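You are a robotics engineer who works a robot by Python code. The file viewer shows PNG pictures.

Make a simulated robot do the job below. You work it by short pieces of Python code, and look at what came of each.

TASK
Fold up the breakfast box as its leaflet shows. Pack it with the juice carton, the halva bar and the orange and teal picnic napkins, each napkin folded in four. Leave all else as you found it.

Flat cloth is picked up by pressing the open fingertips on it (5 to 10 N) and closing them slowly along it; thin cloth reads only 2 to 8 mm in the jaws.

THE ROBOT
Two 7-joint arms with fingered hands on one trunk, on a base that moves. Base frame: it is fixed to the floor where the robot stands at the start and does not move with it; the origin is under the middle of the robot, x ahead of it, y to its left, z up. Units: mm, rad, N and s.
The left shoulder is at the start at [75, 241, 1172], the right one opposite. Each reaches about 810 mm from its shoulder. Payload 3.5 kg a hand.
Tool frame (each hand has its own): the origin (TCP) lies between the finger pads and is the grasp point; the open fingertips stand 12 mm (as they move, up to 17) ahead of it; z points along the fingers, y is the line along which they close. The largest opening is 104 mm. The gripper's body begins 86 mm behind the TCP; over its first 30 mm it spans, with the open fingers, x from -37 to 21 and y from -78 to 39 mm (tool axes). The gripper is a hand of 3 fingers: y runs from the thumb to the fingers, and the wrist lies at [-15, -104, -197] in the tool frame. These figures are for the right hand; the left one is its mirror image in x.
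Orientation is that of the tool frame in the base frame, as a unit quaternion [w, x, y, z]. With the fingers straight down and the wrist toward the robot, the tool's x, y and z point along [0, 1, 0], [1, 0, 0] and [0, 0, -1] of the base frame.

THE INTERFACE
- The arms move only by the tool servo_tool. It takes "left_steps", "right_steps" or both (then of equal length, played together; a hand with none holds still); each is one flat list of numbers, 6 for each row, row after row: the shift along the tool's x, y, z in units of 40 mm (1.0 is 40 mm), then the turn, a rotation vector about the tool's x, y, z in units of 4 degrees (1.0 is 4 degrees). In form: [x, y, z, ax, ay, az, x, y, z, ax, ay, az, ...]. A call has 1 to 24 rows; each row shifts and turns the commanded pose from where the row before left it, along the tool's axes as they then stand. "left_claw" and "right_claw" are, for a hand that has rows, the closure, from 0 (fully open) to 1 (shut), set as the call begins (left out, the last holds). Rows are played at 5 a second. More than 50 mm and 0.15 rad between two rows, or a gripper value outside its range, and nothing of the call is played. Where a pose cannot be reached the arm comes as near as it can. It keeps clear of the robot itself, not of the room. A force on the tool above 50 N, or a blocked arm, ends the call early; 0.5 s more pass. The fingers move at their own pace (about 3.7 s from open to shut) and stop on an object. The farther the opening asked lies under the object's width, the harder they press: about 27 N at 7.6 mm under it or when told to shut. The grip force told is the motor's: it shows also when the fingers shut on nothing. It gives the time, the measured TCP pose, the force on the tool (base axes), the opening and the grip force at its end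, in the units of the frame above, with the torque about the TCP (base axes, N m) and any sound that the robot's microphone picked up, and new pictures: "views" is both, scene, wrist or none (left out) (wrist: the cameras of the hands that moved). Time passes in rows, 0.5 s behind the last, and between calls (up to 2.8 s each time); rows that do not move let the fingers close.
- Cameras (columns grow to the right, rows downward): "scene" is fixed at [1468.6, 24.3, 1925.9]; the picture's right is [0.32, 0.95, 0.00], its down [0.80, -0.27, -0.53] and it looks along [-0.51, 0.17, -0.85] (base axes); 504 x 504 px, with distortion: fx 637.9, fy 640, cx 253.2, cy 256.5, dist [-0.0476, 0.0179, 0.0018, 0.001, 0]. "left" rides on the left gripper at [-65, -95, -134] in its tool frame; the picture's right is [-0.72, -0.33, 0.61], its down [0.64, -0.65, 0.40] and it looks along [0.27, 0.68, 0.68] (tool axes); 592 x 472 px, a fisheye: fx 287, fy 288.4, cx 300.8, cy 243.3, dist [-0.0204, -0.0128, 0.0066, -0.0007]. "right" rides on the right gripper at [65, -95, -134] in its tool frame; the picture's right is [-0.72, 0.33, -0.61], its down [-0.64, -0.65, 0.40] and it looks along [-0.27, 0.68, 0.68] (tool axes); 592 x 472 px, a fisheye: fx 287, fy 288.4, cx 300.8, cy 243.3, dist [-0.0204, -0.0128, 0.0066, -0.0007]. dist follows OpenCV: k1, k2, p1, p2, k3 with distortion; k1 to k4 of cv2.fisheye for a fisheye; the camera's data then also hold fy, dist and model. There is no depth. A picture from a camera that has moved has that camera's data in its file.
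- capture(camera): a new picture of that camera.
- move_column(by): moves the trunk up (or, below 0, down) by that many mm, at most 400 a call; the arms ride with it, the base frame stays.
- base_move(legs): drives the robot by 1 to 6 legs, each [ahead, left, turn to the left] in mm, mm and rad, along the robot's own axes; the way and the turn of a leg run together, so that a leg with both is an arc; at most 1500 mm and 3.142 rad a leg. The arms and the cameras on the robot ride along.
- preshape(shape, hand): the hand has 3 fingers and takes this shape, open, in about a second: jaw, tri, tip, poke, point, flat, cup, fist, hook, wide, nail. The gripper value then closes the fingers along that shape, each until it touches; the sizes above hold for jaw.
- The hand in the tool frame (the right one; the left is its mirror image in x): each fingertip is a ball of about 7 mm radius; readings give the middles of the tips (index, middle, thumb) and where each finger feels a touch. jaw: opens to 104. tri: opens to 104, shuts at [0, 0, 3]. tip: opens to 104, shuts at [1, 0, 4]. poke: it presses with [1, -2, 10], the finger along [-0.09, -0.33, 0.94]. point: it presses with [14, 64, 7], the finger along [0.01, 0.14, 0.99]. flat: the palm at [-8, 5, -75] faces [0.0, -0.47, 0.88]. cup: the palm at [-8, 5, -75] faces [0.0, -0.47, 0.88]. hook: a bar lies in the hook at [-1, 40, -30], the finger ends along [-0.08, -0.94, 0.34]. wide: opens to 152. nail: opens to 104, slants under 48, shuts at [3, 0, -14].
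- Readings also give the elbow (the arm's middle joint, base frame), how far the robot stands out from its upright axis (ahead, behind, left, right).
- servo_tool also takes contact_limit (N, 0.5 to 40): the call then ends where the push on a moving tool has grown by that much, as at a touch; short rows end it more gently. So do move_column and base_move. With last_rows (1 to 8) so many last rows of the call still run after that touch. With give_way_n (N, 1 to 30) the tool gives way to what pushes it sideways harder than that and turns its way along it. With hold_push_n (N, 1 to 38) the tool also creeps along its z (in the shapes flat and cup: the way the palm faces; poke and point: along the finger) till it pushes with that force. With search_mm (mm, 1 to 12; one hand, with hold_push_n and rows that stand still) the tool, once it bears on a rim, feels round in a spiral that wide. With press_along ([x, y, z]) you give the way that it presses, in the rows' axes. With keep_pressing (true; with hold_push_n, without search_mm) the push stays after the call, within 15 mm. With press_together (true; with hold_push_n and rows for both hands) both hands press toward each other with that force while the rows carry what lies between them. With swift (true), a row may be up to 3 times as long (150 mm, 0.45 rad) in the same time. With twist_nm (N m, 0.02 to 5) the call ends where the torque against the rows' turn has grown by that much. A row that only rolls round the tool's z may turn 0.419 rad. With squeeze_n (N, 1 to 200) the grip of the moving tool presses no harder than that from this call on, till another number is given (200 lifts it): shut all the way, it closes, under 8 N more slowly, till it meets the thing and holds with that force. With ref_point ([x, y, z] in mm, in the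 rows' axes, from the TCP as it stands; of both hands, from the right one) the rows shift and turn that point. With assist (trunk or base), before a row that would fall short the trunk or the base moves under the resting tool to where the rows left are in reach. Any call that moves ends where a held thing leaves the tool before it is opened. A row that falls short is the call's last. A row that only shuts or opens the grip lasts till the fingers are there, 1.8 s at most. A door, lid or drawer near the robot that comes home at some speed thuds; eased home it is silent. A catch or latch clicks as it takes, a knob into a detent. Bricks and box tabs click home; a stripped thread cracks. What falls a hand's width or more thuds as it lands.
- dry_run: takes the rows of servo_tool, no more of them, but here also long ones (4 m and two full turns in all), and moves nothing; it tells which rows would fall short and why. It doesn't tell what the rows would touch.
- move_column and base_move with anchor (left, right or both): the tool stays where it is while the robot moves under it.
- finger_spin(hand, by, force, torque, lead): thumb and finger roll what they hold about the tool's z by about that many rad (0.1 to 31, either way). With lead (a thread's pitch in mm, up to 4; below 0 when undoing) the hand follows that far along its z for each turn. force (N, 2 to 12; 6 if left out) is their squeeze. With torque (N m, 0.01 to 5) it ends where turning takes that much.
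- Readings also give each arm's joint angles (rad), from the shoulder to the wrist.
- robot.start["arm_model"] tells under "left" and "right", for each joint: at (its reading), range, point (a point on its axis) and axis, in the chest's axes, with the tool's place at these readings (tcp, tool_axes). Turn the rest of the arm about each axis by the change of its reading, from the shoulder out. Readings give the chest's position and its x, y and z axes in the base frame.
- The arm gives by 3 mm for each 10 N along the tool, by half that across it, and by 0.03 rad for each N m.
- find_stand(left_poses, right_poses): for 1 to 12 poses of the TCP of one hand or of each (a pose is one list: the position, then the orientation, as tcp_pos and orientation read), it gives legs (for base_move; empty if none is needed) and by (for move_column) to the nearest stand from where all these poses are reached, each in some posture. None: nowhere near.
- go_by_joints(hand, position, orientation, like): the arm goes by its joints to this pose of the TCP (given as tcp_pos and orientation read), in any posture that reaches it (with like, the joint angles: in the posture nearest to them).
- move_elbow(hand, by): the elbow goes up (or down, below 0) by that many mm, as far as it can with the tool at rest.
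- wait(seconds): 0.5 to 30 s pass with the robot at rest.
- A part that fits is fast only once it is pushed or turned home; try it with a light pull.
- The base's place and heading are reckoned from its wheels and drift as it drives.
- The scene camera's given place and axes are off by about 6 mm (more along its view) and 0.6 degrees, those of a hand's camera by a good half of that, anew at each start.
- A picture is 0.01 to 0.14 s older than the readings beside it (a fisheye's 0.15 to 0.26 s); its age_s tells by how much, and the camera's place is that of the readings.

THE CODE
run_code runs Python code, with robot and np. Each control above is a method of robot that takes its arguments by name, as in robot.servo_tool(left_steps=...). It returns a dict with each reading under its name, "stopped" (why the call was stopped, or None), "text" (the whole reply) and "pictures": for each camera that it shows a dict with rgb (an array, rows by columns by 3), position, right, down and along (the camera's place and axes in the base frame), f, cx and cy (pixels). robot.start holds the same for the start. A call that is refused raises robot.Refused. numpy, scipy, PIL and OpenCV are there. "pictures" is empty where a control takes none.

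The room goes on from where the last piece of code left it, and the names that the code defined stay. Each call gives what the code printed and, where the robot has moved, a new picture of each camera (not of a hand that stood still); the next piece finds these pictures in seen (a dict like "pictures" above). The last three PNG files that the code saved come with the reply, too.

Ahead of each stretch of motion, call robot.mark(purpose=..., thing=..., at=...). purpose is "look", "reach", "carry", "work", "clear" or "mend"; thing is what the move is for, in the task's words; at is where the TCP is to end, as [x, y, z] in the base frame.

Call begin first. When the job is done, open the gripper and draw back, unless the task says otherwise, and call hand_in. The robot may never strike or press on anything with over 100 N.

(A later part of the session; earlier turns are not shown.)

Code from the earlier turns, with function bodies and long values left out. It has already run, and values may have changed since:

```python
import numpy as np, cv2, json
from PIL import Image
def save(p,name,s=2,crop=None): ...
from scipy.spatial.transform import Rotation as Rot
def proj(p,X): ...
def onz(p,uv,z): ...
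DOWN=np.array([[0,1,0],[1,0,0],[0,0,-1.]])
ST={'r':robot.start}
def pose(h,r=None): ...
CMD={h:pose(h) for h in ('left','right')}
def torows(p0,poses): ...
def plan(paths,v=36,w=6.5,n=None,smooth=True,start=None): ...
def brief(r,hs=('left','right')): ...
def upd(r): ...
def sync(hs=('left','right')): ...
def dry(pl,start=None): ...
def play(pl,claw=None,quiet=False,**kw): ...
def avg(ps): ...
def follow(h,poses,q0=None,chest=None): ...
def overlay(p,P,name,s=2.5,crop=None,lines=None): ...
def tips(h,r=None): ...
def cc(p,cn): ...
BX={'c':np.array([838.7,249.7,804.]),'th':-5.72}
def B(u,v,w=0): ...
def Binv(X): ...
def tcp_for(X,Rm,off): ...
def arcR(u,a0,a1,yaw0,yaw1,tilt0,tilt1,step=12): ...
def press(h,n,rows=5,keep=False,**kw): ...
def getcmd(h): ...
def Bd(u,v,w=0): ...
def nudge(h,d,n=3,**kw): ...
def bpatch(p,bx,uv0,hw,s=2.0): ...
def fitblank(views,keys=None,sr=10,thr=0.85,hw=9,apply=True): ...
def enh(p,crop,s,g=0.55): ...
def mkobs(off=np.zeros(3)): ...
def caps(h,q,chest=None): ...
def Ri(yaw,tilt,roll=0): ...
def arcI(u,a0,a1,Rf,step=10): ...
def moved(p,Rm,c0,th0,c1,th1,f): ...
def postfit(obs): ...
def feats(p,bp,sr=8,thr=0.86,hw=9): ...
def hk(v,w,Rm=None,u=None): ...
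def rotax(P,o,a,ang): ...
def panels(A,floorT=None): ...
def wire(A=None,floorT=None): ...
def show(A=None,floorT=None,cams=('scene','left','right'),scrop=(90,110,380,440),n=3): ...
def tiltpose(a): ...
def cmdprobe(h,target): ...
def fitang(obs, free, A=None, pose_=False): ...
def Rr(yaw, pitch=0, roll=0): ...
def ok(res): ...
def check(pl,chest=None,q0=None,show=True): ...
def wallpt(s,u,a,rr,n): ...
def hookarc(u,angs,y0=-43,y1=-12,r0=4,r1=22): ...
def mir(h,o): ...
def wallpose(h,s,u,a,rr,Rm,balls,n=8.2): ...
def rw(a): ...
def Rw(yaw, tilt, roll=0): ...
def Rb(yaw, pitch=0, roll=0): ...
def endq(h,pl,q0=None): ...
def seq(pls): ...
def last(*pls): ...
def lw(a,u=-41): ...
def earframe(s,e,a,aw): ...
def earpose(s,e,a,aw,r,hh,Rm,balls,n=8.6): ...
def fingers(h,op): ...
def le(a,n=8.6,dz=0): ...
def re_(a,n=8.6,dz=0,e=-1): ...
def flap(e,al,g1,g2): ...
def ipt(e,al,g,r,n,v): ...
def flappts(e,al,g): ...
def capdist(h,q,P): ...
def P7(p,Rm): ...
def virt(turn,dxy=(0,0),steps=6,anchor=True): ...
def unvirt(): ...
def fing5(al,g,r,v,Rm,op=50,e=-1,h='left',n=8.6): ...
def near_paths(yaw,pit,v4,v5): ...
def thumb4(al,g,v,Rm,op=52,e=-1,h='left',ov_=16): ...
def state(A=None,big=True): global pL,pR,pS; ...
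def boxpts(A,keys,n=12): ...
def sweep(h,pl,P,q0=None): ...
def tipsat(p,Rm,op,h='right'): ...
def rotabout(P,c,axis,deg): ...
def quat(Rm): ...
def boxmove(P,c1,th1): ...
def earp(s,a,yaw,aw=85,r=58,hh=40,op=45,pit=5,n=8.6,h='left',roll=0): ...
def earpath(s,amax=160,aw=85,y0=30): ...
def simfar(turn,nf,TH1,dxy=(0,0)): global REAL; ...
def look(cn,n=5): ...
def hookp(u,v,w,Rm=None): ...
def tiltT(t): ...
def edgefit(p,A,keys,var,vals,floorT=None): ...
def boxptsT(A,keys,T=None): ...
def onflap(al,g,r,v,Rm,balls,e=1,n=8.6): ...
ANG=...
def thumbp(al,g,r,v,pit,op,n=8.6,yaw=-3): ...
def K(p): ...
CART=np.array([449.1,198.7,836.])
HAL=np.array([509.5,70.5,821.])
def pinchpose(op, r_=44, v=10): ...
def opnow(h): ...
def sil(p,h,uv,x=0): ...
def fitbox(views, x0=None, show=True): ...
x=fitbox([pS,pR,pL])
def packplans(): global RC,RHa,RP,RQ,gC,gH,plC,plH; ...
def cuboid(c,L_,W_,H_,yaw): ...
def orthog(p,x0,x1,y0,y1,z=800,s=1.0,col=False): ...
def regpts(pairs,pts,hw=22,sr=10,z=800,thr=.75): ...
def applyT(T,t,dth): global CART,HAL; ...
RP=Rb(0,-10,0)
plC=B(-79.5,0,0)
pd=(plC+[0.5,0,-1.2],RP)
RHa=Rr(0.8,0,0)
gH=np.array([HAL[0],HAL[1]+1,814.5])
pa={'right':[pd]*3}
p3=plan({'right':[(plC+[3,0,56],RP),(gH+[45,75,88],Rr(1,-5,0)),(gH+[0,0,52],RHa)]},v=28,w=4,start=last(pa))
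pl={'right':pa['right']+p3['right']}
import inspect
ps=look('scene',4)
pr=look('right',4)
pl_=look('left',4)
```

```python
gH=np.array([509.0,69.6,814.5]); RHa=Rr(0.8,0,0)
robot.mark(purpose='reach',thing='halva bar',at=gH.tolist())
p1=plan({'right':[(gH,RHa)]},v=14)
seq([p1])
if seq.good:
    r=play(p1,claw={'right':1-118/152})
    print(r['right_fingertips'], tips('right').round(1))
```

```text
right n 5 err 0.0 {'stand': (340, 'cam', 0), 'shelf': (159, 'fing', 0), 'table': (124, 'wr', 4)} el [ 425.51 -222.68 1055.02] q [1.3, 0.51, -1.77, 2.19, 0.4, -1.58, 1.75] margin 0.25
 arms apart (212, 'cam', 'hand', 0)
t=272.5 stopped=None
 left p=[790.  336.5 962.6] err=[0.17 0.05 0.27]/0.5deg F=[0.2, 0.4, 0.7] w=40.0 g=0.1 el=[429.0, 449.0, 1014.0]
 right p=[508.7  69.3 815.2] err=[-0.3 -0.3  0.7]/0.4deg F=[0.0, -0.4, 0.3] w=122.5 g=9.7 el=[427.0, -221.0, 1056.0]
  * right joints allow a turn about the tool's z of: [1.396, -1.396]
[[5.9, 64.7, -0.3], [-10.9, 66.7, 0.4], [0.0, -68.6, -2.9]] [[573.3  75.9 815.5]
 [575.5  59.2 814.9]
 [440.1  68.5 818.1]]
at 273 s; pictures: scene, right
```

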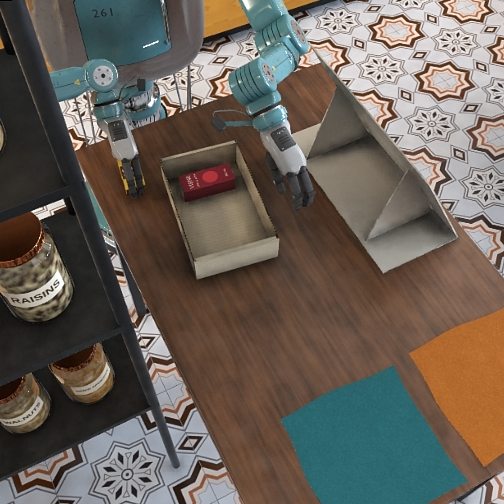

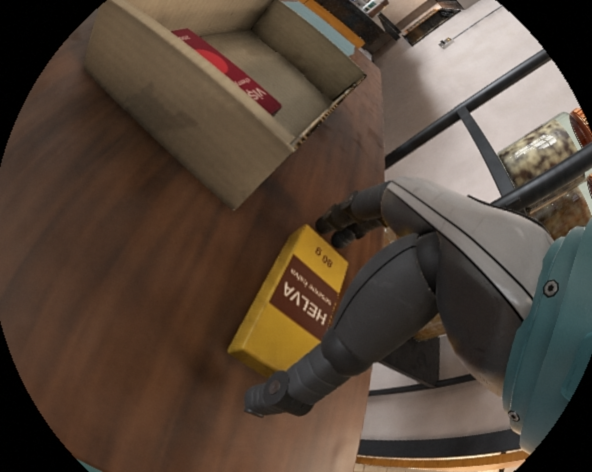

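```python
gH=np.array([509.0,69.4,813.3])
robot.mark(purpose='reach',thing='halva bar',at=gH.tolist())
p1={'right':[(gH,RHa)]*8}
r=play(p1,claw={'right':1.0},squeeze_n=10)
print(r['right_fingertips'], tips('right').round(1))
```

```text
t=274.3 stopped=None
 left p=[790.  336.5 962.5] err=[0.17 0.05 0.17]/0.5deg F=[0.2, 0.2, 0.6] w=40.0 g=0.0 el=[429.0, 449.0, 1014.0]
 right p=[509.   69.4 814.7] err=[0.  0.  1.4]/0.3deg F=[0.4, -0.4, 1.8] w=95.2 g=9.5 el=[426.0, -222.0, 1055.0]
  * left_mean force: [0.37, 0.31, 0.66]
  * right_mean force: [-0.25, -0.49, 1.04]
  * right_touch: [[6.5, 50.0, -4.8], [-10.8, 49.6, 4.1], [0.5, -49.5, -5.1]]
  * right joints allow a turn about the tool's z of: [1.396, -1.396]
[[5.8, 56.6, 3.0], [-11.9, 54.8, 4.0], [-0.1, -57.7, 2.4]] [[565.5  75.8 811.8]
 [563.9  58.1 810.8]
 [451.3  68.6 812.2]]
at 274 s; pictures: scene, right
```

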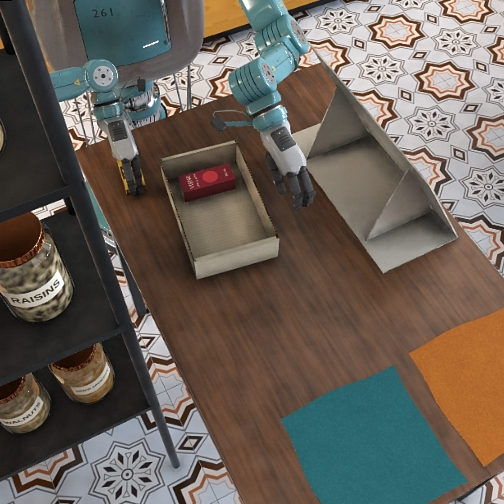

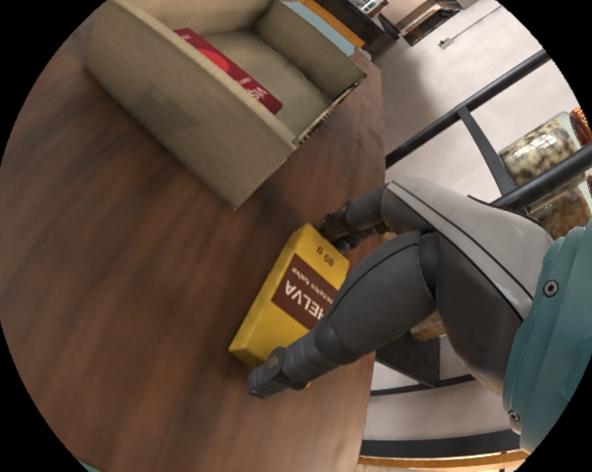

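```python
plH=B(-32.5,-3,0); plH[2]=gH[2]+3.6
RH2=Rb(90,0,0)
p2=plan({'right':[(gH+[0,0,45],Rr(6)),(gH+[35,35,92],Rr(35)),(plH+[-15,-15,88],Rb(84)),(plH+[0,0,50],RH2),(plH+[0,0,8],RH2)]},v=30,w=6.5)
p3=plan({'right':[(plH,RH2)]},v=5,start=last(p2))
seq([p2,p3])
# clearance of the bar to the rim
for p,Rm in p2['right']:
    C=np.array([p+Rm@np.array([x,y,13.3]) for x in(-22.5,21) for y in(-50,50)])
    b=np.array([Binv(c) for c in C]); print(Binv(p).round(), 'bottom w %.0f'%b[:,2].min(), 'u',b[:,0].min().round(),b[:,0].max().round(),'v',b[:,1].min().round(),b[:,1].max().round())
```

```text
right n 19 err 0.0 {'stand': (189, 'fing', 18), 'shelf': (78, 'fore', 14), 'table': (134, 'wr', 18)} el [ 464.4   -76.1  1082.83] q [1.42, 0.02, -1.57, 0.87, 1.85, -0.92, -0.92] margin 0.22
 arms apart (27, 'cam', 'wr', 15)
right n 2 err 0.0 {'stand': (187, 'fing', 1), 'shelf': (88, 'fore', 0), 'table': (126, 'wr', 1)} el [ 462.8   -73.2  1078.55] q [1.41, 0.01, -1.57, 0.85, 1.85, -0.91, -0.94] margin 0.41
 arms apart (66, 'cam', 'fore', 0)
[-169. -151.   22.] bottom w 9 u -220.0 -119.0 v -175.0 -129.0
[-169. -151.   45.] bottom w 32 u -220.0 -118.0 v -177.0 -127.0
[-167. -150.   68.] bottom w 55 u -220.0 -114.0 v -180.0 -121.0
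[-161. -144.   82.] bottom w 69 u -215.0 -107.0 v -179.0 -110.0
[-153. -136.   93.] bottom w 79 u -207.0 -98.0 v -175.0 -98.0
[-144. -127.  100.] bottom w 86 u -198.0 -89.0 v -170.0 -85.0
[-134. -117.  102.] bottom w 89 u -187.0 -80.0 v -164.0 -72.0
[-125. -107.  102.] bottom w 89 u -177.0 -72.0 v -157.0 -59.0
[-115.  -96.  102.] bottom w 89 u -165.0 -65.0 v -148.0 -45.0
[-105.  -84.  102.] bottom w 89 u -152.0 -57.0 v -138.0 -32.0
[-95. -72. 102.] bottom w 89 u -139.0 -50.0 v -127.0 -19.0
[-84. -59. 102.] bottom w 89 u -124.0 -43.0 v -114.0 -5.0
[-73. -46. 102.] bottom w 89 u -109.0 -36.0 v -101.0 8.0
[-61. -32. 102.] bottom w 89 u -92.0 -28.0 v -86.0 21.0
[-48. -18. 102.] bottom w 89 u -74.0 -20.0 v -70.0 34.0
[-36.  -6.  82.] bottom w 68 u -58.0 -12.0 v -57.0 44.0
[-32.  -3.  54.] bottom w 40 u -53.0 -10.0 v -53.0 47.0
[-32.  -3.  32.] bottom w 19 u -53.0 -10.0 v -53.0 47.0
[-32.  -3.  22.] bottom w 9 u -53.0 -10.0 v -53.0 47.0
at 274 s; pictures: none, as the robot has not moved
```

```python
robot.mark(purpose='carry',thing='halva bar',at=plH.tolist())
if seq.good:
    r=play(p2)
    if not r['stopped']:
        p3=plan({'right':[(plH+[0,0,-0.5],RH2)]},v=5)
        r=play(p3,contact_limit=4)
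        print(tips('right').round(1))
```

```text
t=278.6 stopped=None
 left p=[790.  336.5 962.4] err=[0.17 0.05 0.07]/0.5deg F=[-0.1, -0.7, 0.6] w=40.0 g=0.0 el=[428.0, 449.0, 1014.0]
 right p=[645.  218.  824.7] err=[ 0.41 -0.7  -0.2 ]/0.7deg F=[0.4, -0.2, -0.4] w=97.7 g=10.2 el=[464.0, -77.0, 1081.0]
  * right_touch: [[5.9, 50.0, -4.8], [-11.5, 50.2, 3.8], [0.1, -50.4, -4.7]]
  * right joints allow a turn about the tool's z of: [0.349, -0.175]
t=279.3 stopped=None
 left p=[789.9 336.3 962.7] err=[ 0.07 -0.15  0.37]/0.5deg F=[-0.2, -0.6, 0.3] w=40.0 g=0.0 el=[429.0, 449.0, 1014.0]
 right p=[644.7 218.3 817.8] err=[ 0.11 -0.4   1.4 ]/0.6deg F=[0.2, -1.0, 1.6] w=97.3 g=9.7 el=[462.0, -75.0, 1077.0]
  * right_touch: [[6.6, 49.9, -5.0], [-11.1, 49.6, 4.5], [0.1, -50.4, -5.0]]
  * right joints allow a turn about the tool's z of: [0.349, -0.175]
[[639.8 275.5 814.8]
 [656.6 273.1 813.5]
 [646.  161.3 816.5]]
at 279 s; pictures: scene, right
```

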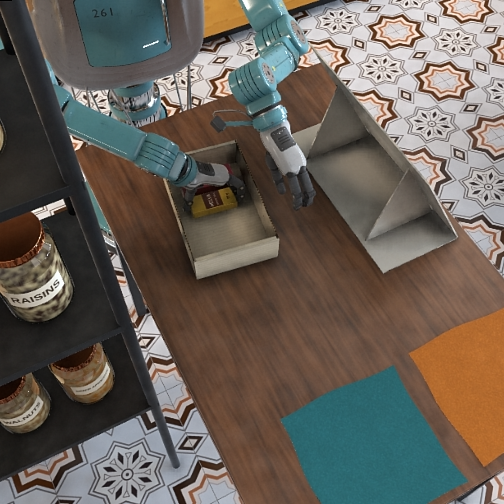

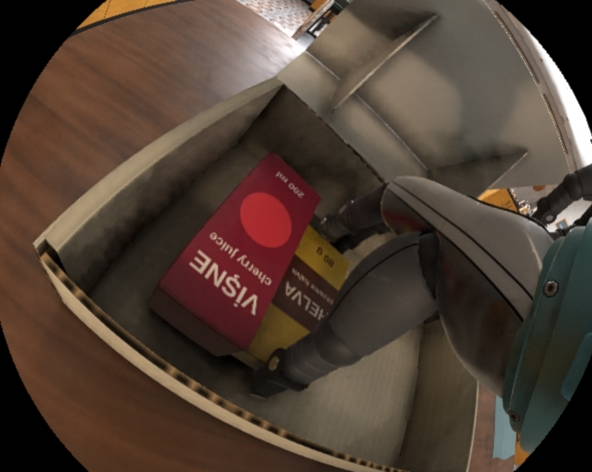

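```python
print(ST['r']['stands out'], ST['r']['chest position'], ST['r']['robot x, y, heading'])
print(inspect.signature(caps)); print(caps('right',ST['r']['right_joint angles']))
def fingerfront(P,Rm,op):  # TCP so that the mid of index/middle tip centres is at P
    return P-Rm@np.array([-2.5,7.5+op/2,4])
OPp=44
Rp0=Rb(0,15); Rp1=Rb(0,24)
a0=fingerfront(B(-139.5-7-14,-1,36),Rp0,OPp); a1=fingerfront(B(-139.5-7+248,-1,36),Rp1,OPp)
up1=plH+[0,0,45]; mid=B(-110,-8,108)
for LP,LR in [((560,385,1000),Rr(0,0,0)),((560,370,1020),Rr(-10,10,0)),((540,380,1040),Rr(-15,10,0)),((580,375,1020),Rr(0,15,0)),((540,390,1040),Rr(0,15,0))]:
    print('---',LP)
    pA=plan({'right':[(up1,RH2),(plH+[-20,0,88],Rb(78)),(mid,Rb(45,5))],'left':[(np.array(LP,float),LR)]},v=32)
    pB=plan({'right':[(a0+[-3,0,70],Rb(8,12)),(a0,Rp0)]},start=last(pA),v=30)
    pC=plan({'right':[(a1,Rp1)]},start=last(pA,pB),v=16)
    seq([pA,pB,pC])
```

```text
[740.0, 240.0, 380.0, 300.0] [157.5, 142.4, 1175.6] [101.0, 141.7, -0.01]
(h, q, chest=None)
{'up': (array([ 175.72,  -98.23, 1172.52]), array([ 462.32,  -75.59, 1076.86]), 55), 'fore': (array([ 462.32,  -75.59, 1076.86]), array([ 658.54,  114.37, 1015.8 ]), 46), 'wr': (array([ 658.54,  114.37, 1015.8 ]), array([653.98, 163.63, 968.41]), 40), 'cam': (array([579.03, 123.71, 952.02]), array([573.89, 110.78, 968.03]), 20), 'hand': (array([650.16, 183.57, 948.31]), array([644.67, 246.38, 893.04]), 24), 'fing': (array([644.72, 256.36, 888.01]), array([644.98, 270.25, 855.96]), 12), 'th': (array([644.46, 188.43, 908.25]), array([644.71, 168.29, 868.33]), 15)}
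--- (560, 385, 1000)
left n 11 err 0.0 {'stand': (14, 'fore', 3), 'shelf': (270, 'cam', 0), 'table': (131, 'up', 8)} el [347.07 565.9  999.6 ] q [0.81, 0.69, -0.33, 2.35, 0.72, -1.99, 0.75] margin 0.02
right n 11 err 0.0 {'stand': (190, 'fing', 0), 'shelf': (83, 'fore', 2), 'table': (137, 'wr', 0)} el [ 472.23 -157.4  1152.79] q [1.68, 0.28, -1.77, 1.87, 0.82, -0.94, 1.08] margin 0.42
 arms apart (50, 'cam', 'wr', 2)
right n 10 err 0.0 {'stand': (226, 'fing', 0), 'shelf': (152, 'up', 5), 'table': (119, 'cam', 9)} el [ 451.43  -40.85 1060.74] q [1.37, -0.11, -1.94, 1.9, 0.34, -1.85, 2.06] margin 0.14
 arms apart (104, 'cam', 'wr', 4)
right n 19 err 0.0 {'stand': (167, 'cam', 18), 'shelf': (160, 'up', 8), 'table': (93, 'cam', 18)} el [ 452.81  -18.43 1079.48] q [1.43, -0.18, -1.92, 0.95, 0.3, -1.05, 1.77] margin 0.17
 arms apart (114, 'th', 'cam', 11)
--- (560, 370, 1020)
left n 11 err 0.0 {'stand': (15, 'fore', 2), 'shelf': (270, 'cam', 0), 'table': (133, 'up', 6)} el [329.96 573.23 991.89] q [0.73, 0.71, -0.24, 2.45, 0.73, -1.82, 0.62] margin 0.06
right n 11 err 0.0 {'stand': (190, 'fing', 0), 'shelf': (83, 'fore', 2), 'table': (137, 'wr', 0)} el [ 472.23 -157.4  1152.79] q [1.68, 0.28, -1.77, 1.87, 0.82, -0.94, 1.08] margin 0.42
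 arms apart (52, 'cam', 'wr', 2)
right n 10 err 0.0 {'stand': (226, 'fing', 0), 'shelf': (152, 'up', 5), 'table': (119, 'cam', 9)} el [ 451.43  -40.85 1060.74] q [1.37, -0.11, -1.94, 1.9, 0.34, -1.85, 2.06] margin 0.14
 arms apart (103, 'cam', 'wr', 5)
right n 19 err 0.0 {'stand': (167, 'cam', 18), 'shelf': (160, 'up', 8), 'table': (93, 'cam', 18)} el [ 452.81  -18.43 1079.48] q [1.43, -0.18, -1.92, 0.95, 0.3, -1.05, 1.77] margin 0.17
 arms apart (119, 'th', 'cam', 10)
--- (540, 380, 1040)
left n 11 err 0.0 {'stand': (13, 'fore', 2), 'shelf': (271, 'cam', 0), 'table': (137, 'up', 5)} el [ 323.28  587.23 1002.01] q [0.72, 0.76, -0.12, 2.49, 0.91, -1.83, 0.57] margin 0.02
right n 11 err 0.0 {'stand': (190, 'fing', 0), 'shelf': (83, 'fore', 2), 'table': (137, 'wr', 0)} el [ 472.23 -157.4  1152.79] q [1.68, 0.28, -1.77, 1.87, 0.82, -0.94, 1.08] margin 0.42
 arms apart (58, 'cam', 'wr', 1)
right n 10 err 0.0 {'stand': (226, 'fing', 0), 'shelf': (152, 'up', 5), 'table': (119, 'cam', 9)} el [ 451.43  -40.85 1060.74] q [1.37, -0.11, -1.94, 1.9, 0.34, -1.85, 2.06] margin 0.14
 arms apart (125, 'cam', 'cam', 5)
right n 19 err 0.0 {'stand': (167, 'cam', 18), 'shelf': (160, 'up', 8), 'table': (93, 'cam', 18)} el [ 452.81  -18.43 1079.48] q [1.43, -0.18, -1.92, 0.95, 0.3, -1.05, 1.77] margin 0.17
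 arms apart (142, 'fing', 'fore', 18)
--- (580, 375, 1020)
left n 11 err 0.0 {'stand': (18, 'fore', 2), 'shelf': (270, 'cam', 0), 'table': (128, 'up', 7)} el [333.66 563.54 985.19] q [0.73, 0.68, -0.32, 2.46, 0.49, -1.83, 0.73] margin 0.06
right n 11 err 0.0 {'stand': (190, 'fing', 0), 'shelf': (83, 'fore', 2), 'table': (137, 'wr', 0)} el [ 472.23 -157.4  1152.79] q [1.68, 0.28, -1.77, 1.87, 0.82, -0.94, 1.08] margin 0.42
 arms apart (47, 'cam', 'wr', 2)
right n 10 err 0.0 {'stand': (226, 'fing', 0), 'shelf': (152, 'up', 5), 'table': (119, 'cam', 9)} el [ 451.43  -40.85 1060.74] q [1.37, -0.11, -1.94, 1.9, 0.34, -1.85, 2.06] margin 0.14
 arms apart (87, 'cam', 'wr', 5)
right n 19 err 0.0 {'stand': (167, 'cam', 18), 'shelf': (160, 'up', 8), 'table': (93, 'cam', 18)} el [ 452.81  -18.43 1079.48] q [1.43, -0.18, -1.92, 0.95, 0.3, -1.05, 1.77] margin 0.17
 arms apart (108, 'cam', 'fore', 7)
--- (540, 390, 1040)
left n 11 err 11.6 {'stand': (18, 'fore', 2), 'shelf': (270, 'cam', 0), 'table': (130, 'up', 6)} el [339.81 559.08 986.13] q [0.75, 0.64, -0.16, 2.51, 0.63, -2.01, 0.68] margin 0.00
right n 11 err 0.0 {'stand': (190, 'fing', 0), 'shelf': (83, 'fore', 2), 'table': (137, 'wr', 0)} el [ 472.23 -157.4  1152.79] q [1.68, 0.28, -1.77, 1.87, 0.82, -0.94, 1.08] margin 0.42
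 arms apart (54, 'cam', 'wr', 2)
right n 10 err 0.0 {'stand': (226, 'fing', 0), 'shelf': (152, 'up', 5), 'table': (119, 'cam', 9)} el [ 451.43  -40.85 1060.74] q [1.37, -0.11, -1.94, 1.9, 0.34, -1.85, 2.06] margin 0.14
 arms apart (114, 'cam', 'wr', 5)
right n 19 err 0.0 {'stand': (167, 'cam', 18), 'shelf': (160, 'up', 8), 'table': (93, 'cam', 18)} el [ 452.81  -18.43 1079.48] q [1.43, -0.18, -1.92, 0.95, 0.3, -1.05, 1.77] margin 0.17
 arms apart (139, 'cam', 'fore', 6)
at 279 s; pictures: none, as the robot has not moved
```

```python
pA=plan({'right':[(up1,RH2),(plH+[-25,-4,85],Rb(80)),(mid,Rb(48,5))]},v=32)
pB=plan({'right':[(a0+[-3,0,70],Rb(10,12)),(a0,Rp0)]},start=last(pA),v=30)
pC=plan({'right':[(a1,Rp1)]},start=last(pA,pB),v=16)
seq([pA,pB,pC])
for pl,op in((pA,110),(pB,70)):
    for p,Rm in pl['right']: print(Binv(p).round(), [t.round().tolist() for t in tipsat(p,Rm,op)])
print(a0,a1,[t.tolist() for t in tipsat(a1,Rp1,OPp)])
```

```text
right n 10 err 0.0 {'stand': (190, 'fing', 0), 'shelf': (83, 'fore', 2), 'table': (138, 'wr', 0)} el [ 471.41 -160.93 1151.38] q [1.67, 0.3, -1.76, 1.86, 0.85, -0.9, 1.0] margin 0.42
 arms apart (28, 'cam', 'wr', 2)
right n 11 err 0.0 {'stand': (225, 'fing', 0), 'shelf': (153, 'up', 5), 'table': (119, 'cam', 10)} el [ 449.22  -43.43 1054.2 ] q [1.35, -0.1, -1.92, 1.9, 0.31, -1.86, 2.03] margin 0.14
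 arms apart (85, 'up', 'cam', 7)
right n 19 err 0.0 {'stand': (167, 'cam', 18), 'shelf': (161, 'up', 10), 'table': (93, 'cam', 18)} el [ 452.04  -19.57 1076.29] q [1.42, -0.18, -1.9, 0.95, 0.28, -1.06, 1.76] margin 0.16
 arms apart (76, 'cam', 'wr', 18)
[-32.  -3.  26.] [[-38.0, 60.0, 22.0], [-22.0, 60.0, 22.0], [-32.0, -66.0, 23.0]]
[-32.  -3.  52.] [[-38.0, 60.0, 48.0], [-22.0, 60.0, 48.0], [-32.0, -66.0, 49.0]]
[-41.  -5.  82.] [[-43.0, 58.0, 78.0], [-26.0, 57.0, 78.0], [-44.0, -67.0, 79.0]]
[-57.  -7.  99.] [[-52.0, 56.0, 95.0], [-35.0, 53.0, 95.0], [-67.0, -69.0, 96.0]]
[-70.  -7. 102.] [[-58.0, 54.0, 99.0], [-42.0, 50.0, 99.0], [-87.0, -68.0, 99.0]]
[-82.  -8. 105.] [[-64.0, 52.0, 102.0], [-48.0, 46.0, 102.0], [-106.0, -66.0, 101.0]]
[-93.  -8. 107.] [[-68.0, 50.0, 105.0], [-53.0, 42.0, 105.0], [-123.0, -63.0, 102.0]]
[-102.   -8.  108.] [[-71.0, 47.0, 107.0], [-57.0, 37.0, 107.0], [-138.0, -59.0, 101.0]]
[-108.   -8.  108.] [[-72.0, 44.0, 109.0], [-59.0, 33.0, 109.0], [-148.0, -56.0, 100.0]]
[-110.   -8.  108.] [[-73.0, 42.0, 110.0], [-60.0, 31.0, 110.0], [-152.0, -54.0, 100.0]]
[-118.   -7.  108.] [[-92.0, 28.0, 108.0], [-80.0, 16.0, 108.0], [-148.0, -38.0, 101.0]]
[-133.   -5.  108.] [[-104.0, 27.0, 108.0], [-93.0, 14.0, 108.0], [-165.0, -33.0, 100.0]]
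[-150.   -4.  108.] [[-119.0, 26.0, 109.0], [-109.0, 12.0, 109.0], [-185.0, -28.0, 99.0]]
[-166.   -2.  107.] [[-131.0, 24.0, 109.0], [-123.0, 10.0, 109.0], [-202.0, -22.0, 98.0]]
[-178.   -0.  106.] [[-142.0, 22.0, 109.0], [-135.0, 7.0, 109.0], [-217.0, -17.0, 96.0]]
[-188.    1.  105.] [[-149.0, 20.0, 108.0], [-144.0, 3.0, 108.0], [-228.0, -12.0, 94.0]]
[-193.    1.  103.] [[-152.0, 16.0, 108.0], [-149.0, -0.0, 108.0], [-233.0, -7.0, 92.0]]
[-193.    2.   89.] [[-152.0, 12.0, 95.0], [-150.0, -5.0, 95.0], [-234.0, -3.0, 77.0]]
[-192.    2.   62.] [[-150.0, 10.0, 68.0], [-149.0, -7.0, 68.0], [-233.0, -1.0, 49.0]]
[-191.    2.   42.] [[-149.0, 8.0, 49.0], [-149.0, -9.0, 49.0], [-232.0, 1.0, 28.0]]
[-190.    2.   32.] [[-148.0, 8.0, 39.0], [-148.0, -10.0, 39.0], [-231.0, 2.0, 18.0]]
[487.04 222.15 835.03] [749.98 223.9  830.46] [[101.5, 7.5, 36.0], [101.5, -9.5, 36.0], [46.7, 1.5, 12.7]]
at 279 s; pictures: none, as the robot has not moved
```

```python
a0=fingerfront(B(-139.5-7-20,-1,42),Rp0,OPp); a1=fingerfront(B(-139.5-7+246,-1,42),Rp1,OPp)
robot.mark(purpose='clear',thing='halva bar',at=mid.tolist())
here=CMD['right']
pA2={'right':[here]*3+pA['right']}
r=play(pA2,claw={'right':1-111/152},squeeze_n=200)
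if not r['stopped']:
    robot.mark(purpose='reach',thing='breakfast box',at=a0.tolist())
    r=upd(robot.preshape(shape='jaw',hand='right')); brief(r)
    print(CMD['right'][0], getcmd('right'))
    pB=plan({'right':[(a0+[-3,0,64],Rb(10,12)),(a0,Rp0)]},v=30)
    seq([pB])
    if seq.good: r=play(pB,claw={'right':1-OPp/104})
```

```text
t=283.3 stopped=None
 left p=[790.  336.5 962.6] err=[0.17 0.05 0.27]/0.5deg F=[-0.4, -0.3, 0.4] w=40.0 g=0.0 el=[429.0, 449.0, 1013.0]
 right p=[567.7 213.4 911.2] err=[0.57 0.22 0.4 ]/0.4deg F=[0.4, -0.3, -0.1] w=112.2 g=0.1 el=[471.0, -161.0, 1145.0]
  * right joints allow a turn about the tool's z of: [1.571, -1.92]
t=284.2 stopped=None
 left p=[790.  336.4 962.5] err=[ 0.17 -0.05  0.17]/0.5deg F=[-0.1, -0.4, 0.3] w=40.0 g=0.0 el=[429.0, 449.0, 1013.0]
 right p=[567.6 213.5 911.2] err=[0.47 0.32 0.4 ]/0.4deg F=[0.1, -0.3, 0.3] w=98.0 g=0.1 el=[471.0, -161.0, 1145.0]
[567.13 213.18 910.8 ] [567.07 213.9  910.62]
right n 10 err 0.0 {'stand': (224, 'fing', 0), 'shelf': (154, 'up', 5), 'table': (125, 'cam', 9)} el [ 448.41  -43.01 1050.55] q [1.34, -0.1, -1.9, 1.92, 0.31, -1.9, 2.01] margin 0.11
 arms apart (86, 'up', 'cam', 6)
t=287.7 stopped=None
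 left p=[790.  336.4 962.7] err=[ 0.17 -0.05  0.37]/0.4deg F=[0.3, 0.1, 0.2] w=40.0 g=0.1 el=[429.0, 449.0, 1014.0]
 right p=[479.  222.2 903.6] err=[-2.04  0.09 62.57]/10.6deg F=[0.0, -0.1, 0.0] w=44.6 g=0.1 el=[467.0, -68.0, 1093.0]
  * right hand out of reach, approached as far as the arm can: row 8 (row 8: the arm would meet the robot's body; short by 29.0 mm and 0.087 rad)
  * right joints allow a turn about the tool's z of: [0.0, -1.571]
at 288 s; pictures: scene, right
```

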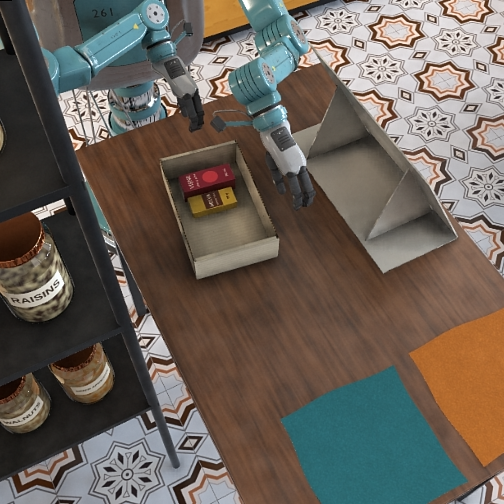

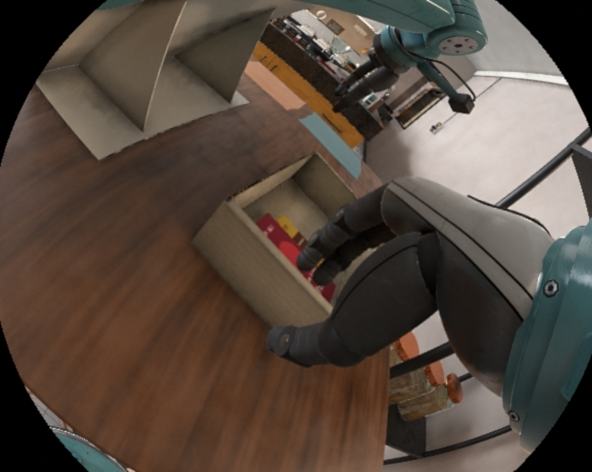

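```python
sync(['right']); print(CMD['right'][0], Rot.from_matrix(CMD['right'][1]@DOWN.T).as_euler('ZXY',degrees=True), ST['r']['right_joint angles'])
print(getcmd('right'))
def drys(pl):
    kw={}
    for h,ps in pl.items():
        if len(ps)>24: ps=[ps[i] for i in np.linspace(0,len(ps)-1,24).round().astype(int)]
        kw[h+'_steps']=torows(CMD[h],ps)
    return robot.dry_run(**kw)
t=drys(plan({'right':[(a0,Rp0)]})); print(t)
for yaw,pit,gap in[(0,5,12),(0,0,12),(10,5,12),(20,10,12),(0,10,8)]:
    R0=Rb(yaw,pit); a=fingerfront(B(-139.5-7-gap,-1,45),R0,OPp)
    t=drys(plan({'right':[(a,R0)]})); print(yaw,pit,gap,a.round(),t['text'][:200].replace('\n',' | '))
```

```text
[479.  222.2 903.6] [ 10.5   -0.2  -11.96] [1.475, -0.014, -1.761, 2.098, 0.454, -1.836, 1.85]
[478.73 222.06 903.52]
{'stopped': None, 'text': "right hand would fall short: row 1, 2 (row 1: the arm would meet the robot's body; short by 31.0 mm and 0.087 rad; another posture of the arm reaches the last pose; with assist the robot looks for a place from which the rows are in reach)\nright fingertips at the last pose, as now bent (base frame): [[510.0, 228.0, 845.0], [510.0, 211.0, 845.0], [453.0, 222.0, 830.0]]", 'right hand would fall short': "row 1, 2 (row 1: the arm would meet the robot's body; short by 31.0 mm and 0.087 rad; another posture of the arm reaches the last pose; with assist the robot looks for a place from which the rows are in reach)", 'right fingertips at the last pose, as now bent (base frame)': [[510.0, 228.0, 845.0], [510.0, 211.0, 845.0], [453.0, 222.0, 830.0]], 'pictures': {}}
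0 5 12 [489. 222. 849.] every row is in reach | right fingertips at the last pose, as now bent (base frame): [[518.0, 228.0, 848.0], [518.0, 211.0, 848.0], [459.0, 222.0, 844.0]]
0 0 12 [489. 222. 852.] every row is in reach | right fingertips at the last pose, as now bent (base frame): [[518.0, 228.0, 848.0], [518.0, 211.0, 848.0], [459.0, 222.0, 849.0]]
10 5 12 [489. 217. 849.] every row is in reach | right fingertips at the last pose, as now bent (base frame): [[517.0, 228.0, 848.0], [520.0, 211.0, 848.0], [460.0, 212.0, 844.0]]
20 10 12 [490. 212. 847.] every row is in reach | right fingertips at the last pose, as now bent (base frame): [[515.0, 228.0, 848.0], [521.0, 212.0, 848.0], [463.0, 202.0, 839.0]]
0 10 8 [493. 222. 847.] every row is in reach | right fingertips at the last pose, as now bent (base frame): [[522.0, 228.0, 848.0], [522.0, 211.0, 848.0], [464.0, 222.0, 838.0]]
at 288 s; pictures: scene
```

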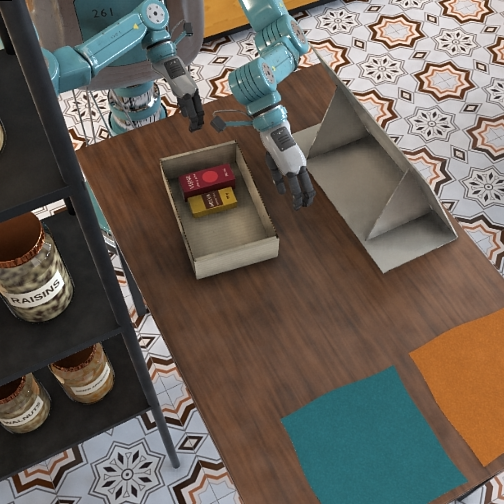

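```python
Rp0=Rb(0,7); a0=fingerfront(B(-139.5-7-12,-1,47),Rp0,OPp)
am=fingerfront(B(-139.5-7+70,-1,44),Rb(0,20),OPp)
a1=fingerfront(B(-139.5-7+244,-1,42),Rp1,OPp)
pB=plan({'right':[(a0,Rp0)]},v=22)
pC=plan({'right':[(am,Rb(0,20)),(a1,Rp1)]},start=last(pB),v=16)
seq([pB,pC])
t=drys({'right':pB['right']+pC['right']}); print(t['text'])
ok=seq.good and 'every row' in t['text']
if ok:
    robot.mark(purpose='reach',thing='breakfast box',at=a0.tolist())
    r=play(pB)
    if not r['stopped'] and np.linalg.norm(pose('right')[0]-a0)<4:
        robot.mark(purpose='carry',thing='breakfast box',at=a1.tolist())
        r=play(pC)
```

```text
right n 4 err 0.0 {'stand': (227, 'cam', 3), 'shelf': (158, 'up', 0), 'table': (151, 'cam', 3)} el [ 454.23  -56.36 1060.31] q [1.36, -0.05, -1.79, 1.91, 0.45, -1.82, 1.93] margin 0.17
 arms apart (81, 'up', 'cam', 3)
right n 18 err 0.0 {'stand': (168, 'cam', 16), 'shelf': (162, 'up', 10), 'table': (99, 'cam', 15)} el [ 454.26  -24.88 1077.92] q [1.43, -0.16, -1.88, 1.0, 0.27, -1.09, 1.75] margin 0.20
 arms apart (72, 'cam', 'wr', 17)
every row is in reach
right fingertips at the last pose, as now bent (base frame): [[774.0, 229.0, 845.0], [774.0, 212.0, 845.0], [720.0, 222.0, 822.0]]
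t=289.0 stopped=None
 left p=[789.8 336.6 962.7] err=[-0.03  0.15  0.37]/0.4deg F=[-0.3, -0.1, -0.4] w=40.0 g=0.1 el=[428.0, 449.0, 1014.0]
 right p=[488.1 221.8 850.5] err=[-0.7  -0.36  0.32]/0.4deg F=[-1.4, -0.1, 1.5] w=44.3 g=0.1 el=[442.0, -61.0, 1034.0]
  * right_touch: [None, [-10.8, 50.9, -9.2], None]
  * right joints allow a turn about the tool's z of: [1.222, -1.571]
t=292.8 stopped=None
 left p=[789.6 336.5 962.7] err=[-0.23  0.05  0.37]/0.5deg F=[0.5, -0.5, 0.0] w=40.0 g=0.0 el=[428.0, 449.0, 1014.0]
 right p=[745.5 222.6 836.9] err=[-0.48 -1.27  0.44]/0.3deg F=[-1.1, -0.3, -0.8] w=44.6 g=0.0 el=[441.0, -32.0, 1041.0]
  * right_touch: [None, [-9.6, 50.1, -4.0], None]
  * right joints allow a turn about the tool's z of: [0.524, -1.047]
at 293 s; pictures: scene, right
```

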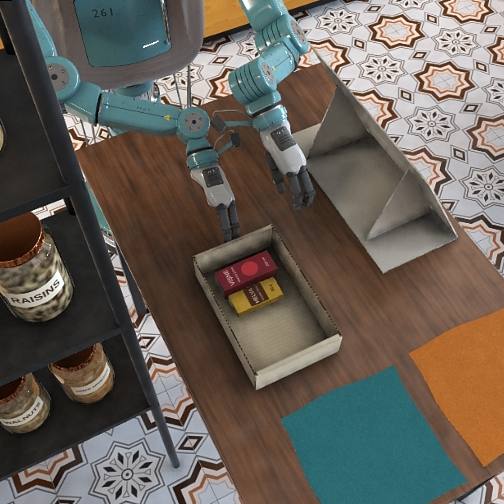

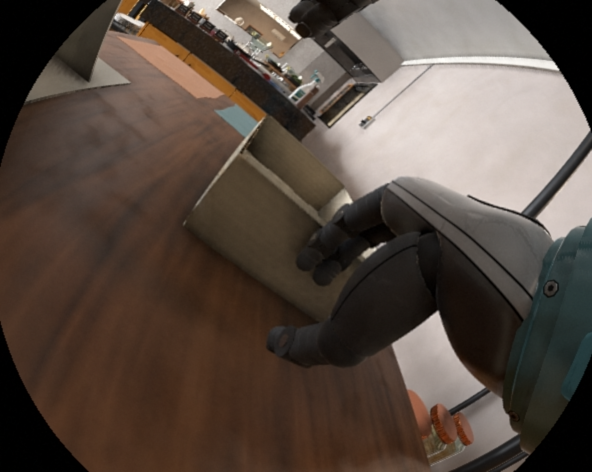

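```python
ps=look('scene',6); pl_=look('left',4); pr=look('right',4)
cs=[onz(ps,uv,867) for uv in [(194.5,256),(274,226),(342,336.5),(255,373)]]
print(np.round(cs)); c=np.mean(cs,0); d=(np.array(cs[2])+cs[3]-cs[0]-cs[1]); th=np.degrees(np.arctan2(d[1],d[0])); print(c,th)
x=fitbox([ps,pl_,pr],[c[0],c[1],th]); fitbox([ps],x); fitbox([pl_],x)
BX['c']=np.array([x[0],x[1],802.8]); BX['th']=float(x[2])
rim=[B(-139.5,-87,65),B(139.5,-87,65),B(139.5,87,65),B(-139.5,87,65),B(-139.5,-87,65)]
print(np.round(rim))
overlay(ps,None,'s.png',3,crop=(170,200,504,504),lines=[rim]); overlay(pl_,None,'l.png',1.8,lines=[rim])
im=orthog(ps,700,1450,0,800,800,1.3,True); Image.fromarray(im.clip(0,255).astype(np.uint8)).save('o.png')
```

```text
[[[ 802.  139.  867.]]

 [[ 784.  312.  867.]]

 [[1054.  347.  867.]]

 [[1070.  174.  867.]]]
Traceback (most recent call last):
  File "code197", line 4, in <module>
    print(np.round(cs)); c=np.mean(cs,0); d=(np.array(cs[2])+cs[3]-cs[0]-cs[1]); th=np.degrees(np.arctan2(d[1],d[0])); print(c,th)
                                                                                                          ~^^^
IndexError: index 1 is out of bounds for axis 0 with size 1
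at 293 s; pictures: none, as the robot has not moved
```

```python
cs=np.array(cs).reshape(4,3); c=cs.mean(0); d=cs[2]+cs[3]-cs[0]-cs[1]; th=np.degrees(np.arctan2(d[1],d[0])); print(c,th)
x=fitbox([ps,pl_,pr],[c[0],c[1],th]); fitbox([ps],x); fitbox([pl_],x)
BX['c']=np.array([x[0],x[1],802.8]); BX['th']=float(x[2])
rim=[B(-139.5,-87,65),B(139.5,-87,65),B(139.5,87,65),B(-139.5,87,65),B(-139.5,-87,65)]
print(np.round(rim))
overlay(ps,None,'s.png',3,crop=(170,200,504,504),lines=[rim]); overlay(pl_,None,'l.png',1.8,lines=[rim])
im=orthog(ps,700,1450,0,800,800,1.3,True); Image.fromarray(im.clip(0,255).astype(np.uint8)).save('o.png')
```

```text
[927.64 242.99 867.  ] 7.351076651398039
box [926.6 241.4   7.7] 83.1
box [926.9 239.    7.8] 42.6
box [920.5 240.9   7.6] 29.0
[[ 800.  136.  868.]
 [1076.  174.  868.]
 [1053.  346.  868.]
 [ 777.  309.  868.]
 [ 800.  136.  868.]]
at 293 s; pictures: s.png, l.png, o.png
```

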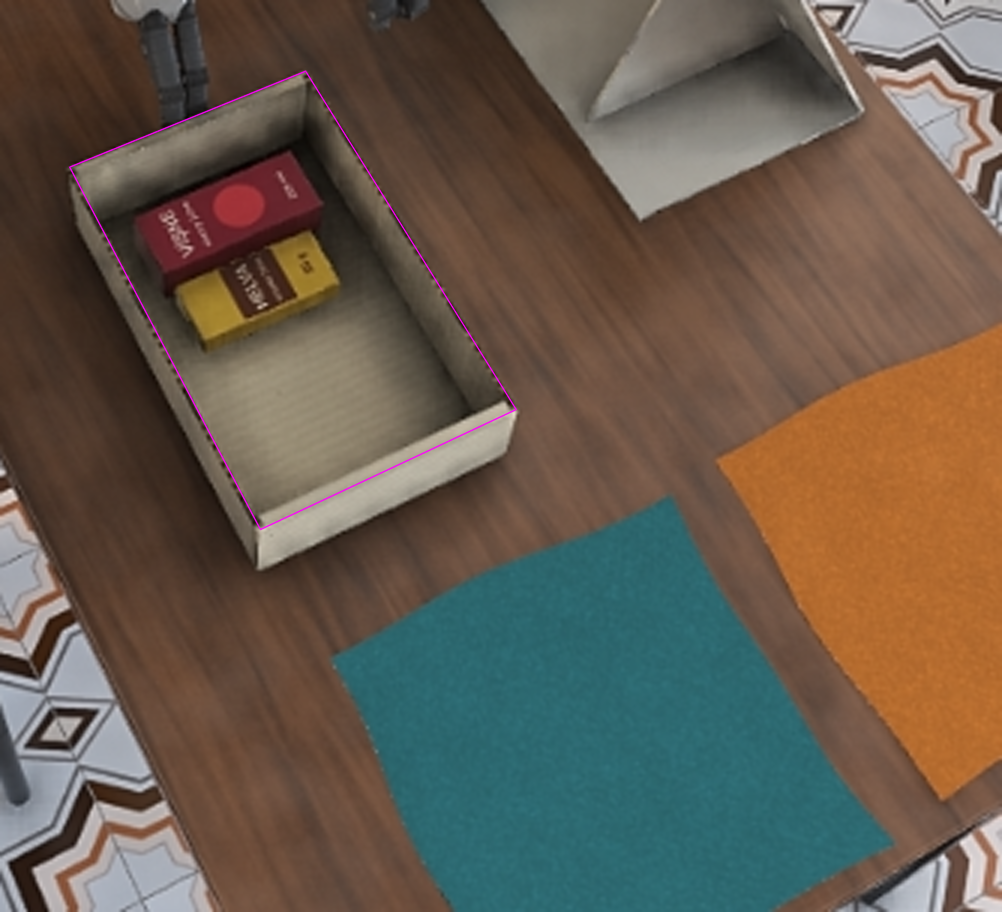

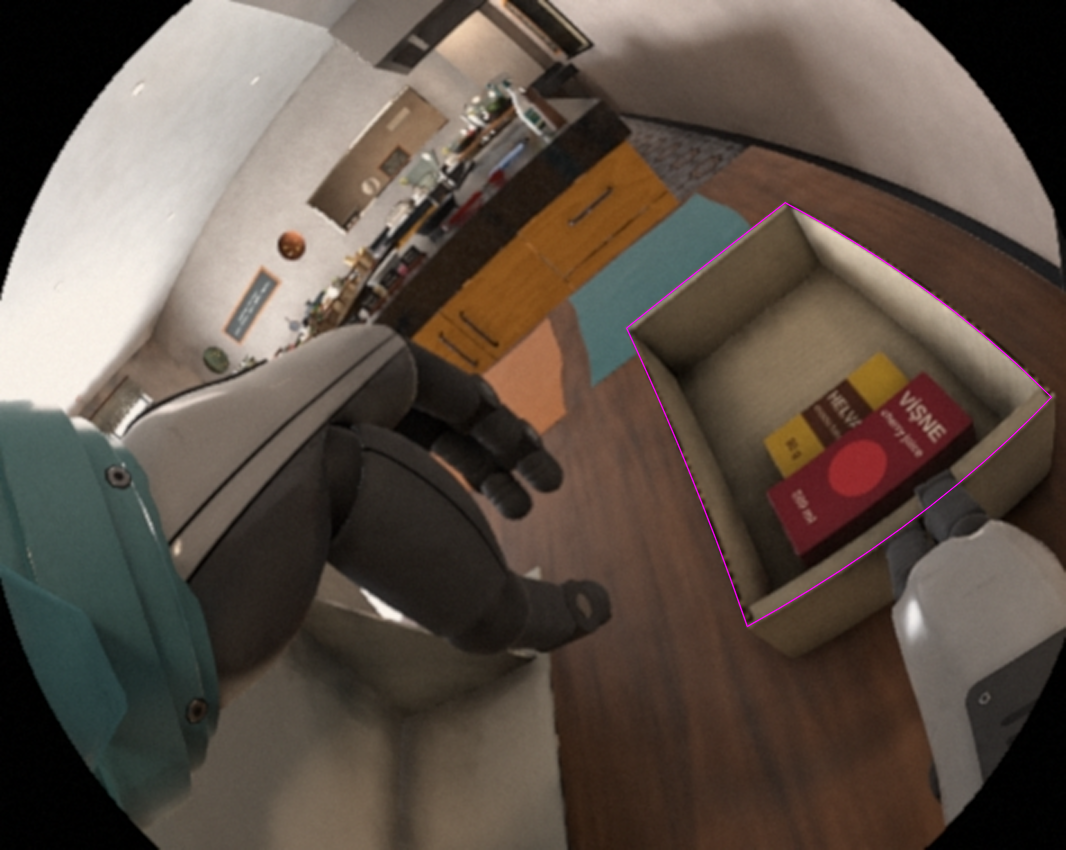

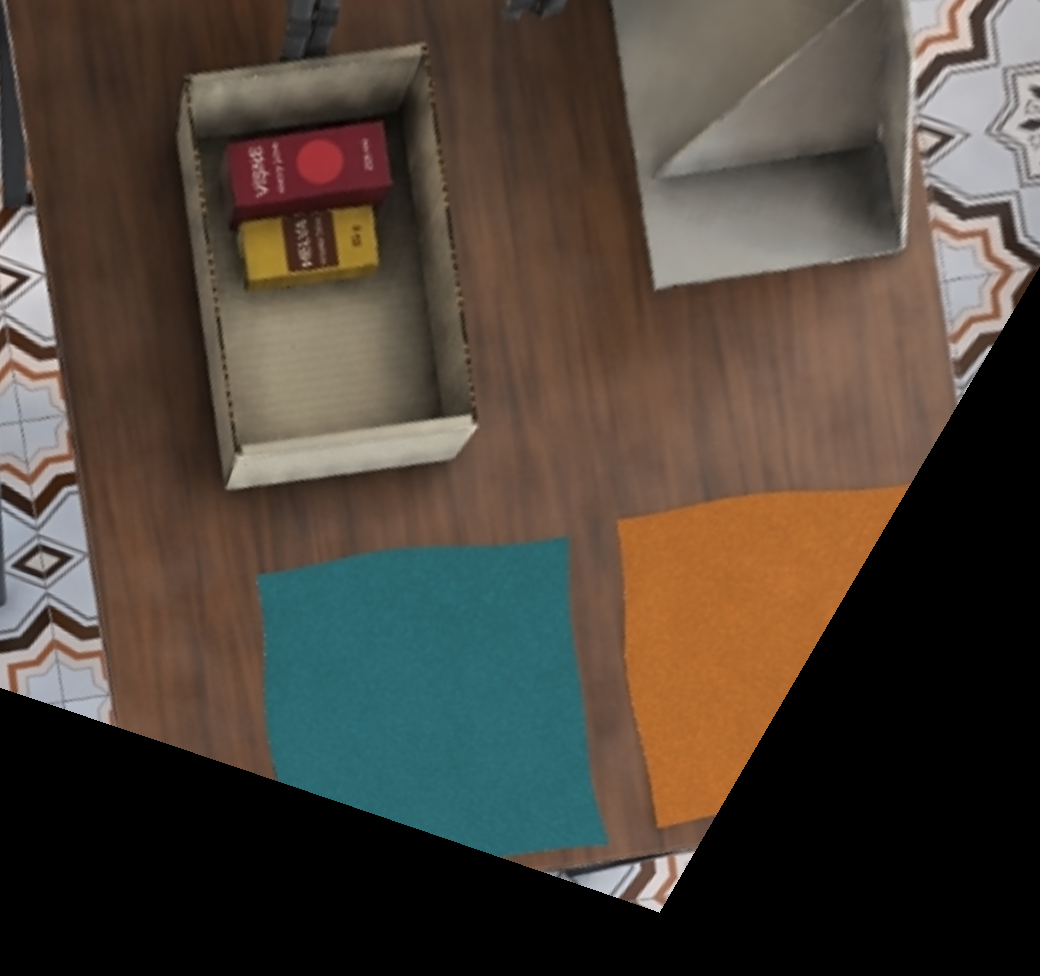

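```python
print(robot.start['pictures'].keys())
def pinview(p,target,fov=50,W=700):
    # re-render toward a direction with upright pinhole
    d=np.array(target,float)-np.array(p['position']); d/=np.linalg.norm(d)
    rt=np.cross(d,[0,0,1.]); rt/=np.linalg.norm(rt); dn=np.cross(d,rt); f=W/2/np.tan(np.radians(fov/2))
    u,v=np.meshgrid(np.arange(W)-W/2,np.arange(int(W*.6))-W*.3)
    D=d*f+u[...,None]*rt+v[...,None]*dn
    uv=proj(p,np.array(p['position'])+D.reshape(-1,3)*10).reshape(D.shape[:2]+(2,)).astype(np.float32)
    im=cv2.remap(np.ascontiguousarray(p['rgb']).astype(np.uint8),uv[...,0],uv[...,1],cv2.INTER_CUBIC)
    g=lambda a,b:(lambda w:w/np.linalg.norm(w))(d*f+(a-W/2)*rt+(b-W*.3)*dn)
    return im,g
S0=robot.start['pictures']
views=[cc(S0['left'],'left'),cc(S0['right'],'right'),pl_,pr]
ims=[];gs=[]
for p in views:
    im,g=pinview(p,[3000,600,800],70); ims.append(im); gs.append(g); print(np.round(p['position']))
Image.fromarray(np.vstack([np.hstack(ims[:2]),np.hstack(ims[2:])])).save('o.png')
```

```text
dict_keys(['scene', 'right', 'left'])
[ 394.  260. 1150.]
[ 351.  -41. 1057.]
[ 685.  237. 1071.]
[603. 291. 917.]
at 293 s; pictures: o.png
```

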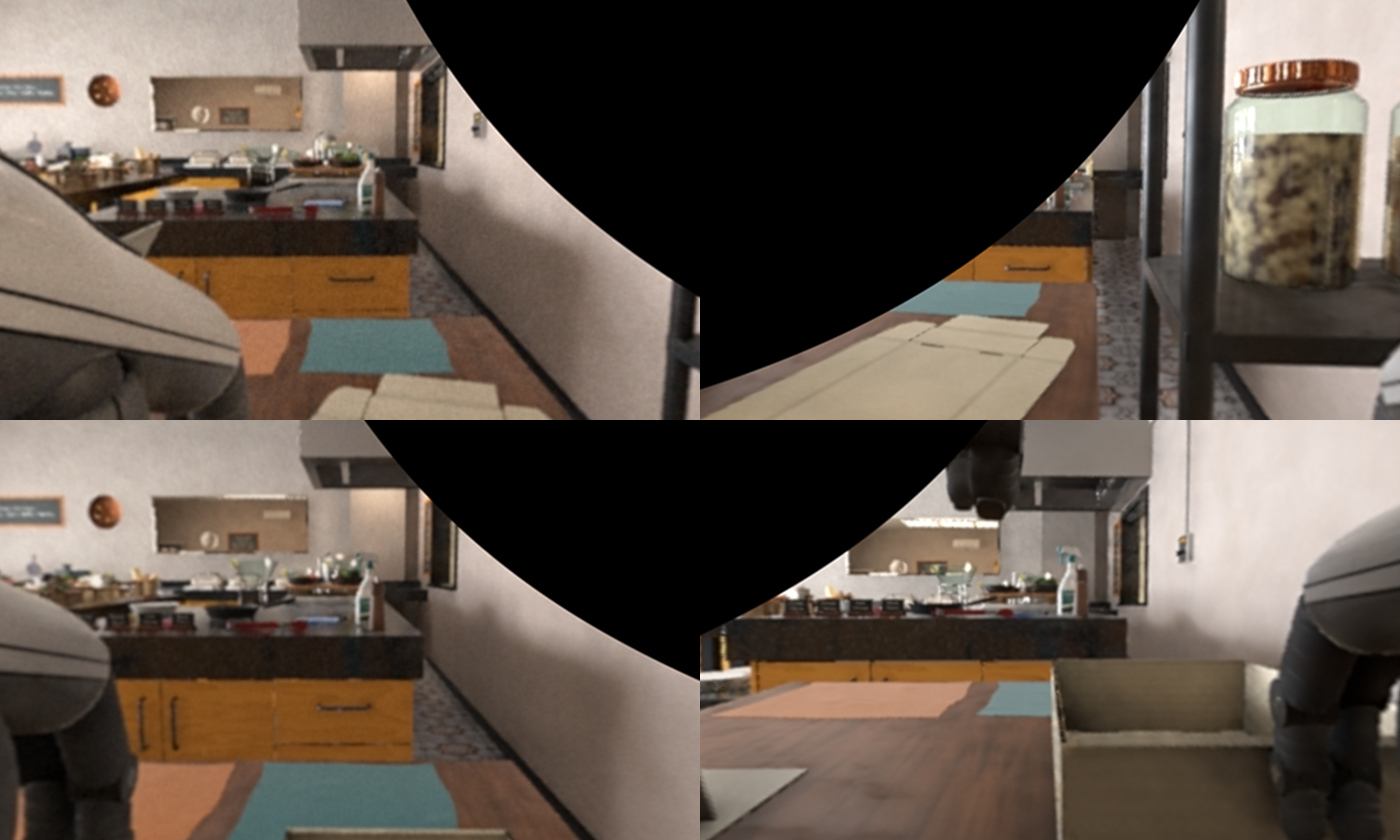

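```python
def inter(obs):
    A=np.zeros((3,3));b=np.zeros(3)
    for i,(u,v) in obs.items():
        d=gs[i](u,v); M=np.eye(3)-np.outer(d,d); A+=M; b+=M@np.array(views[i]['position'])
    X=np.linalg.solve(A,b); return X.round(),[round(np.linalg.norm(np.cross(gs[i](*uv),X-views[i]['position']))) for i,uv in obs.items()]
print(inter({0:(417,220),1:(392,212),2:(423,215),3:(427,199)}))
print(inter({0:(349,279),1:(328,268),2:(344,287)}))
print(inter({0:(417,253),1:(392,246),2:(423,259),3:(427,241)}))
```

```text
(array([2233.,  251.,  873.]), [3, 3, 5, 1])
(array([2215.,  499.,  644.]), [3, 1, 3])
(array([2248.,  249.,  738.]), [4, 2, 2, 1])
at 293 s; pictures: none, as the robot has not moved
```

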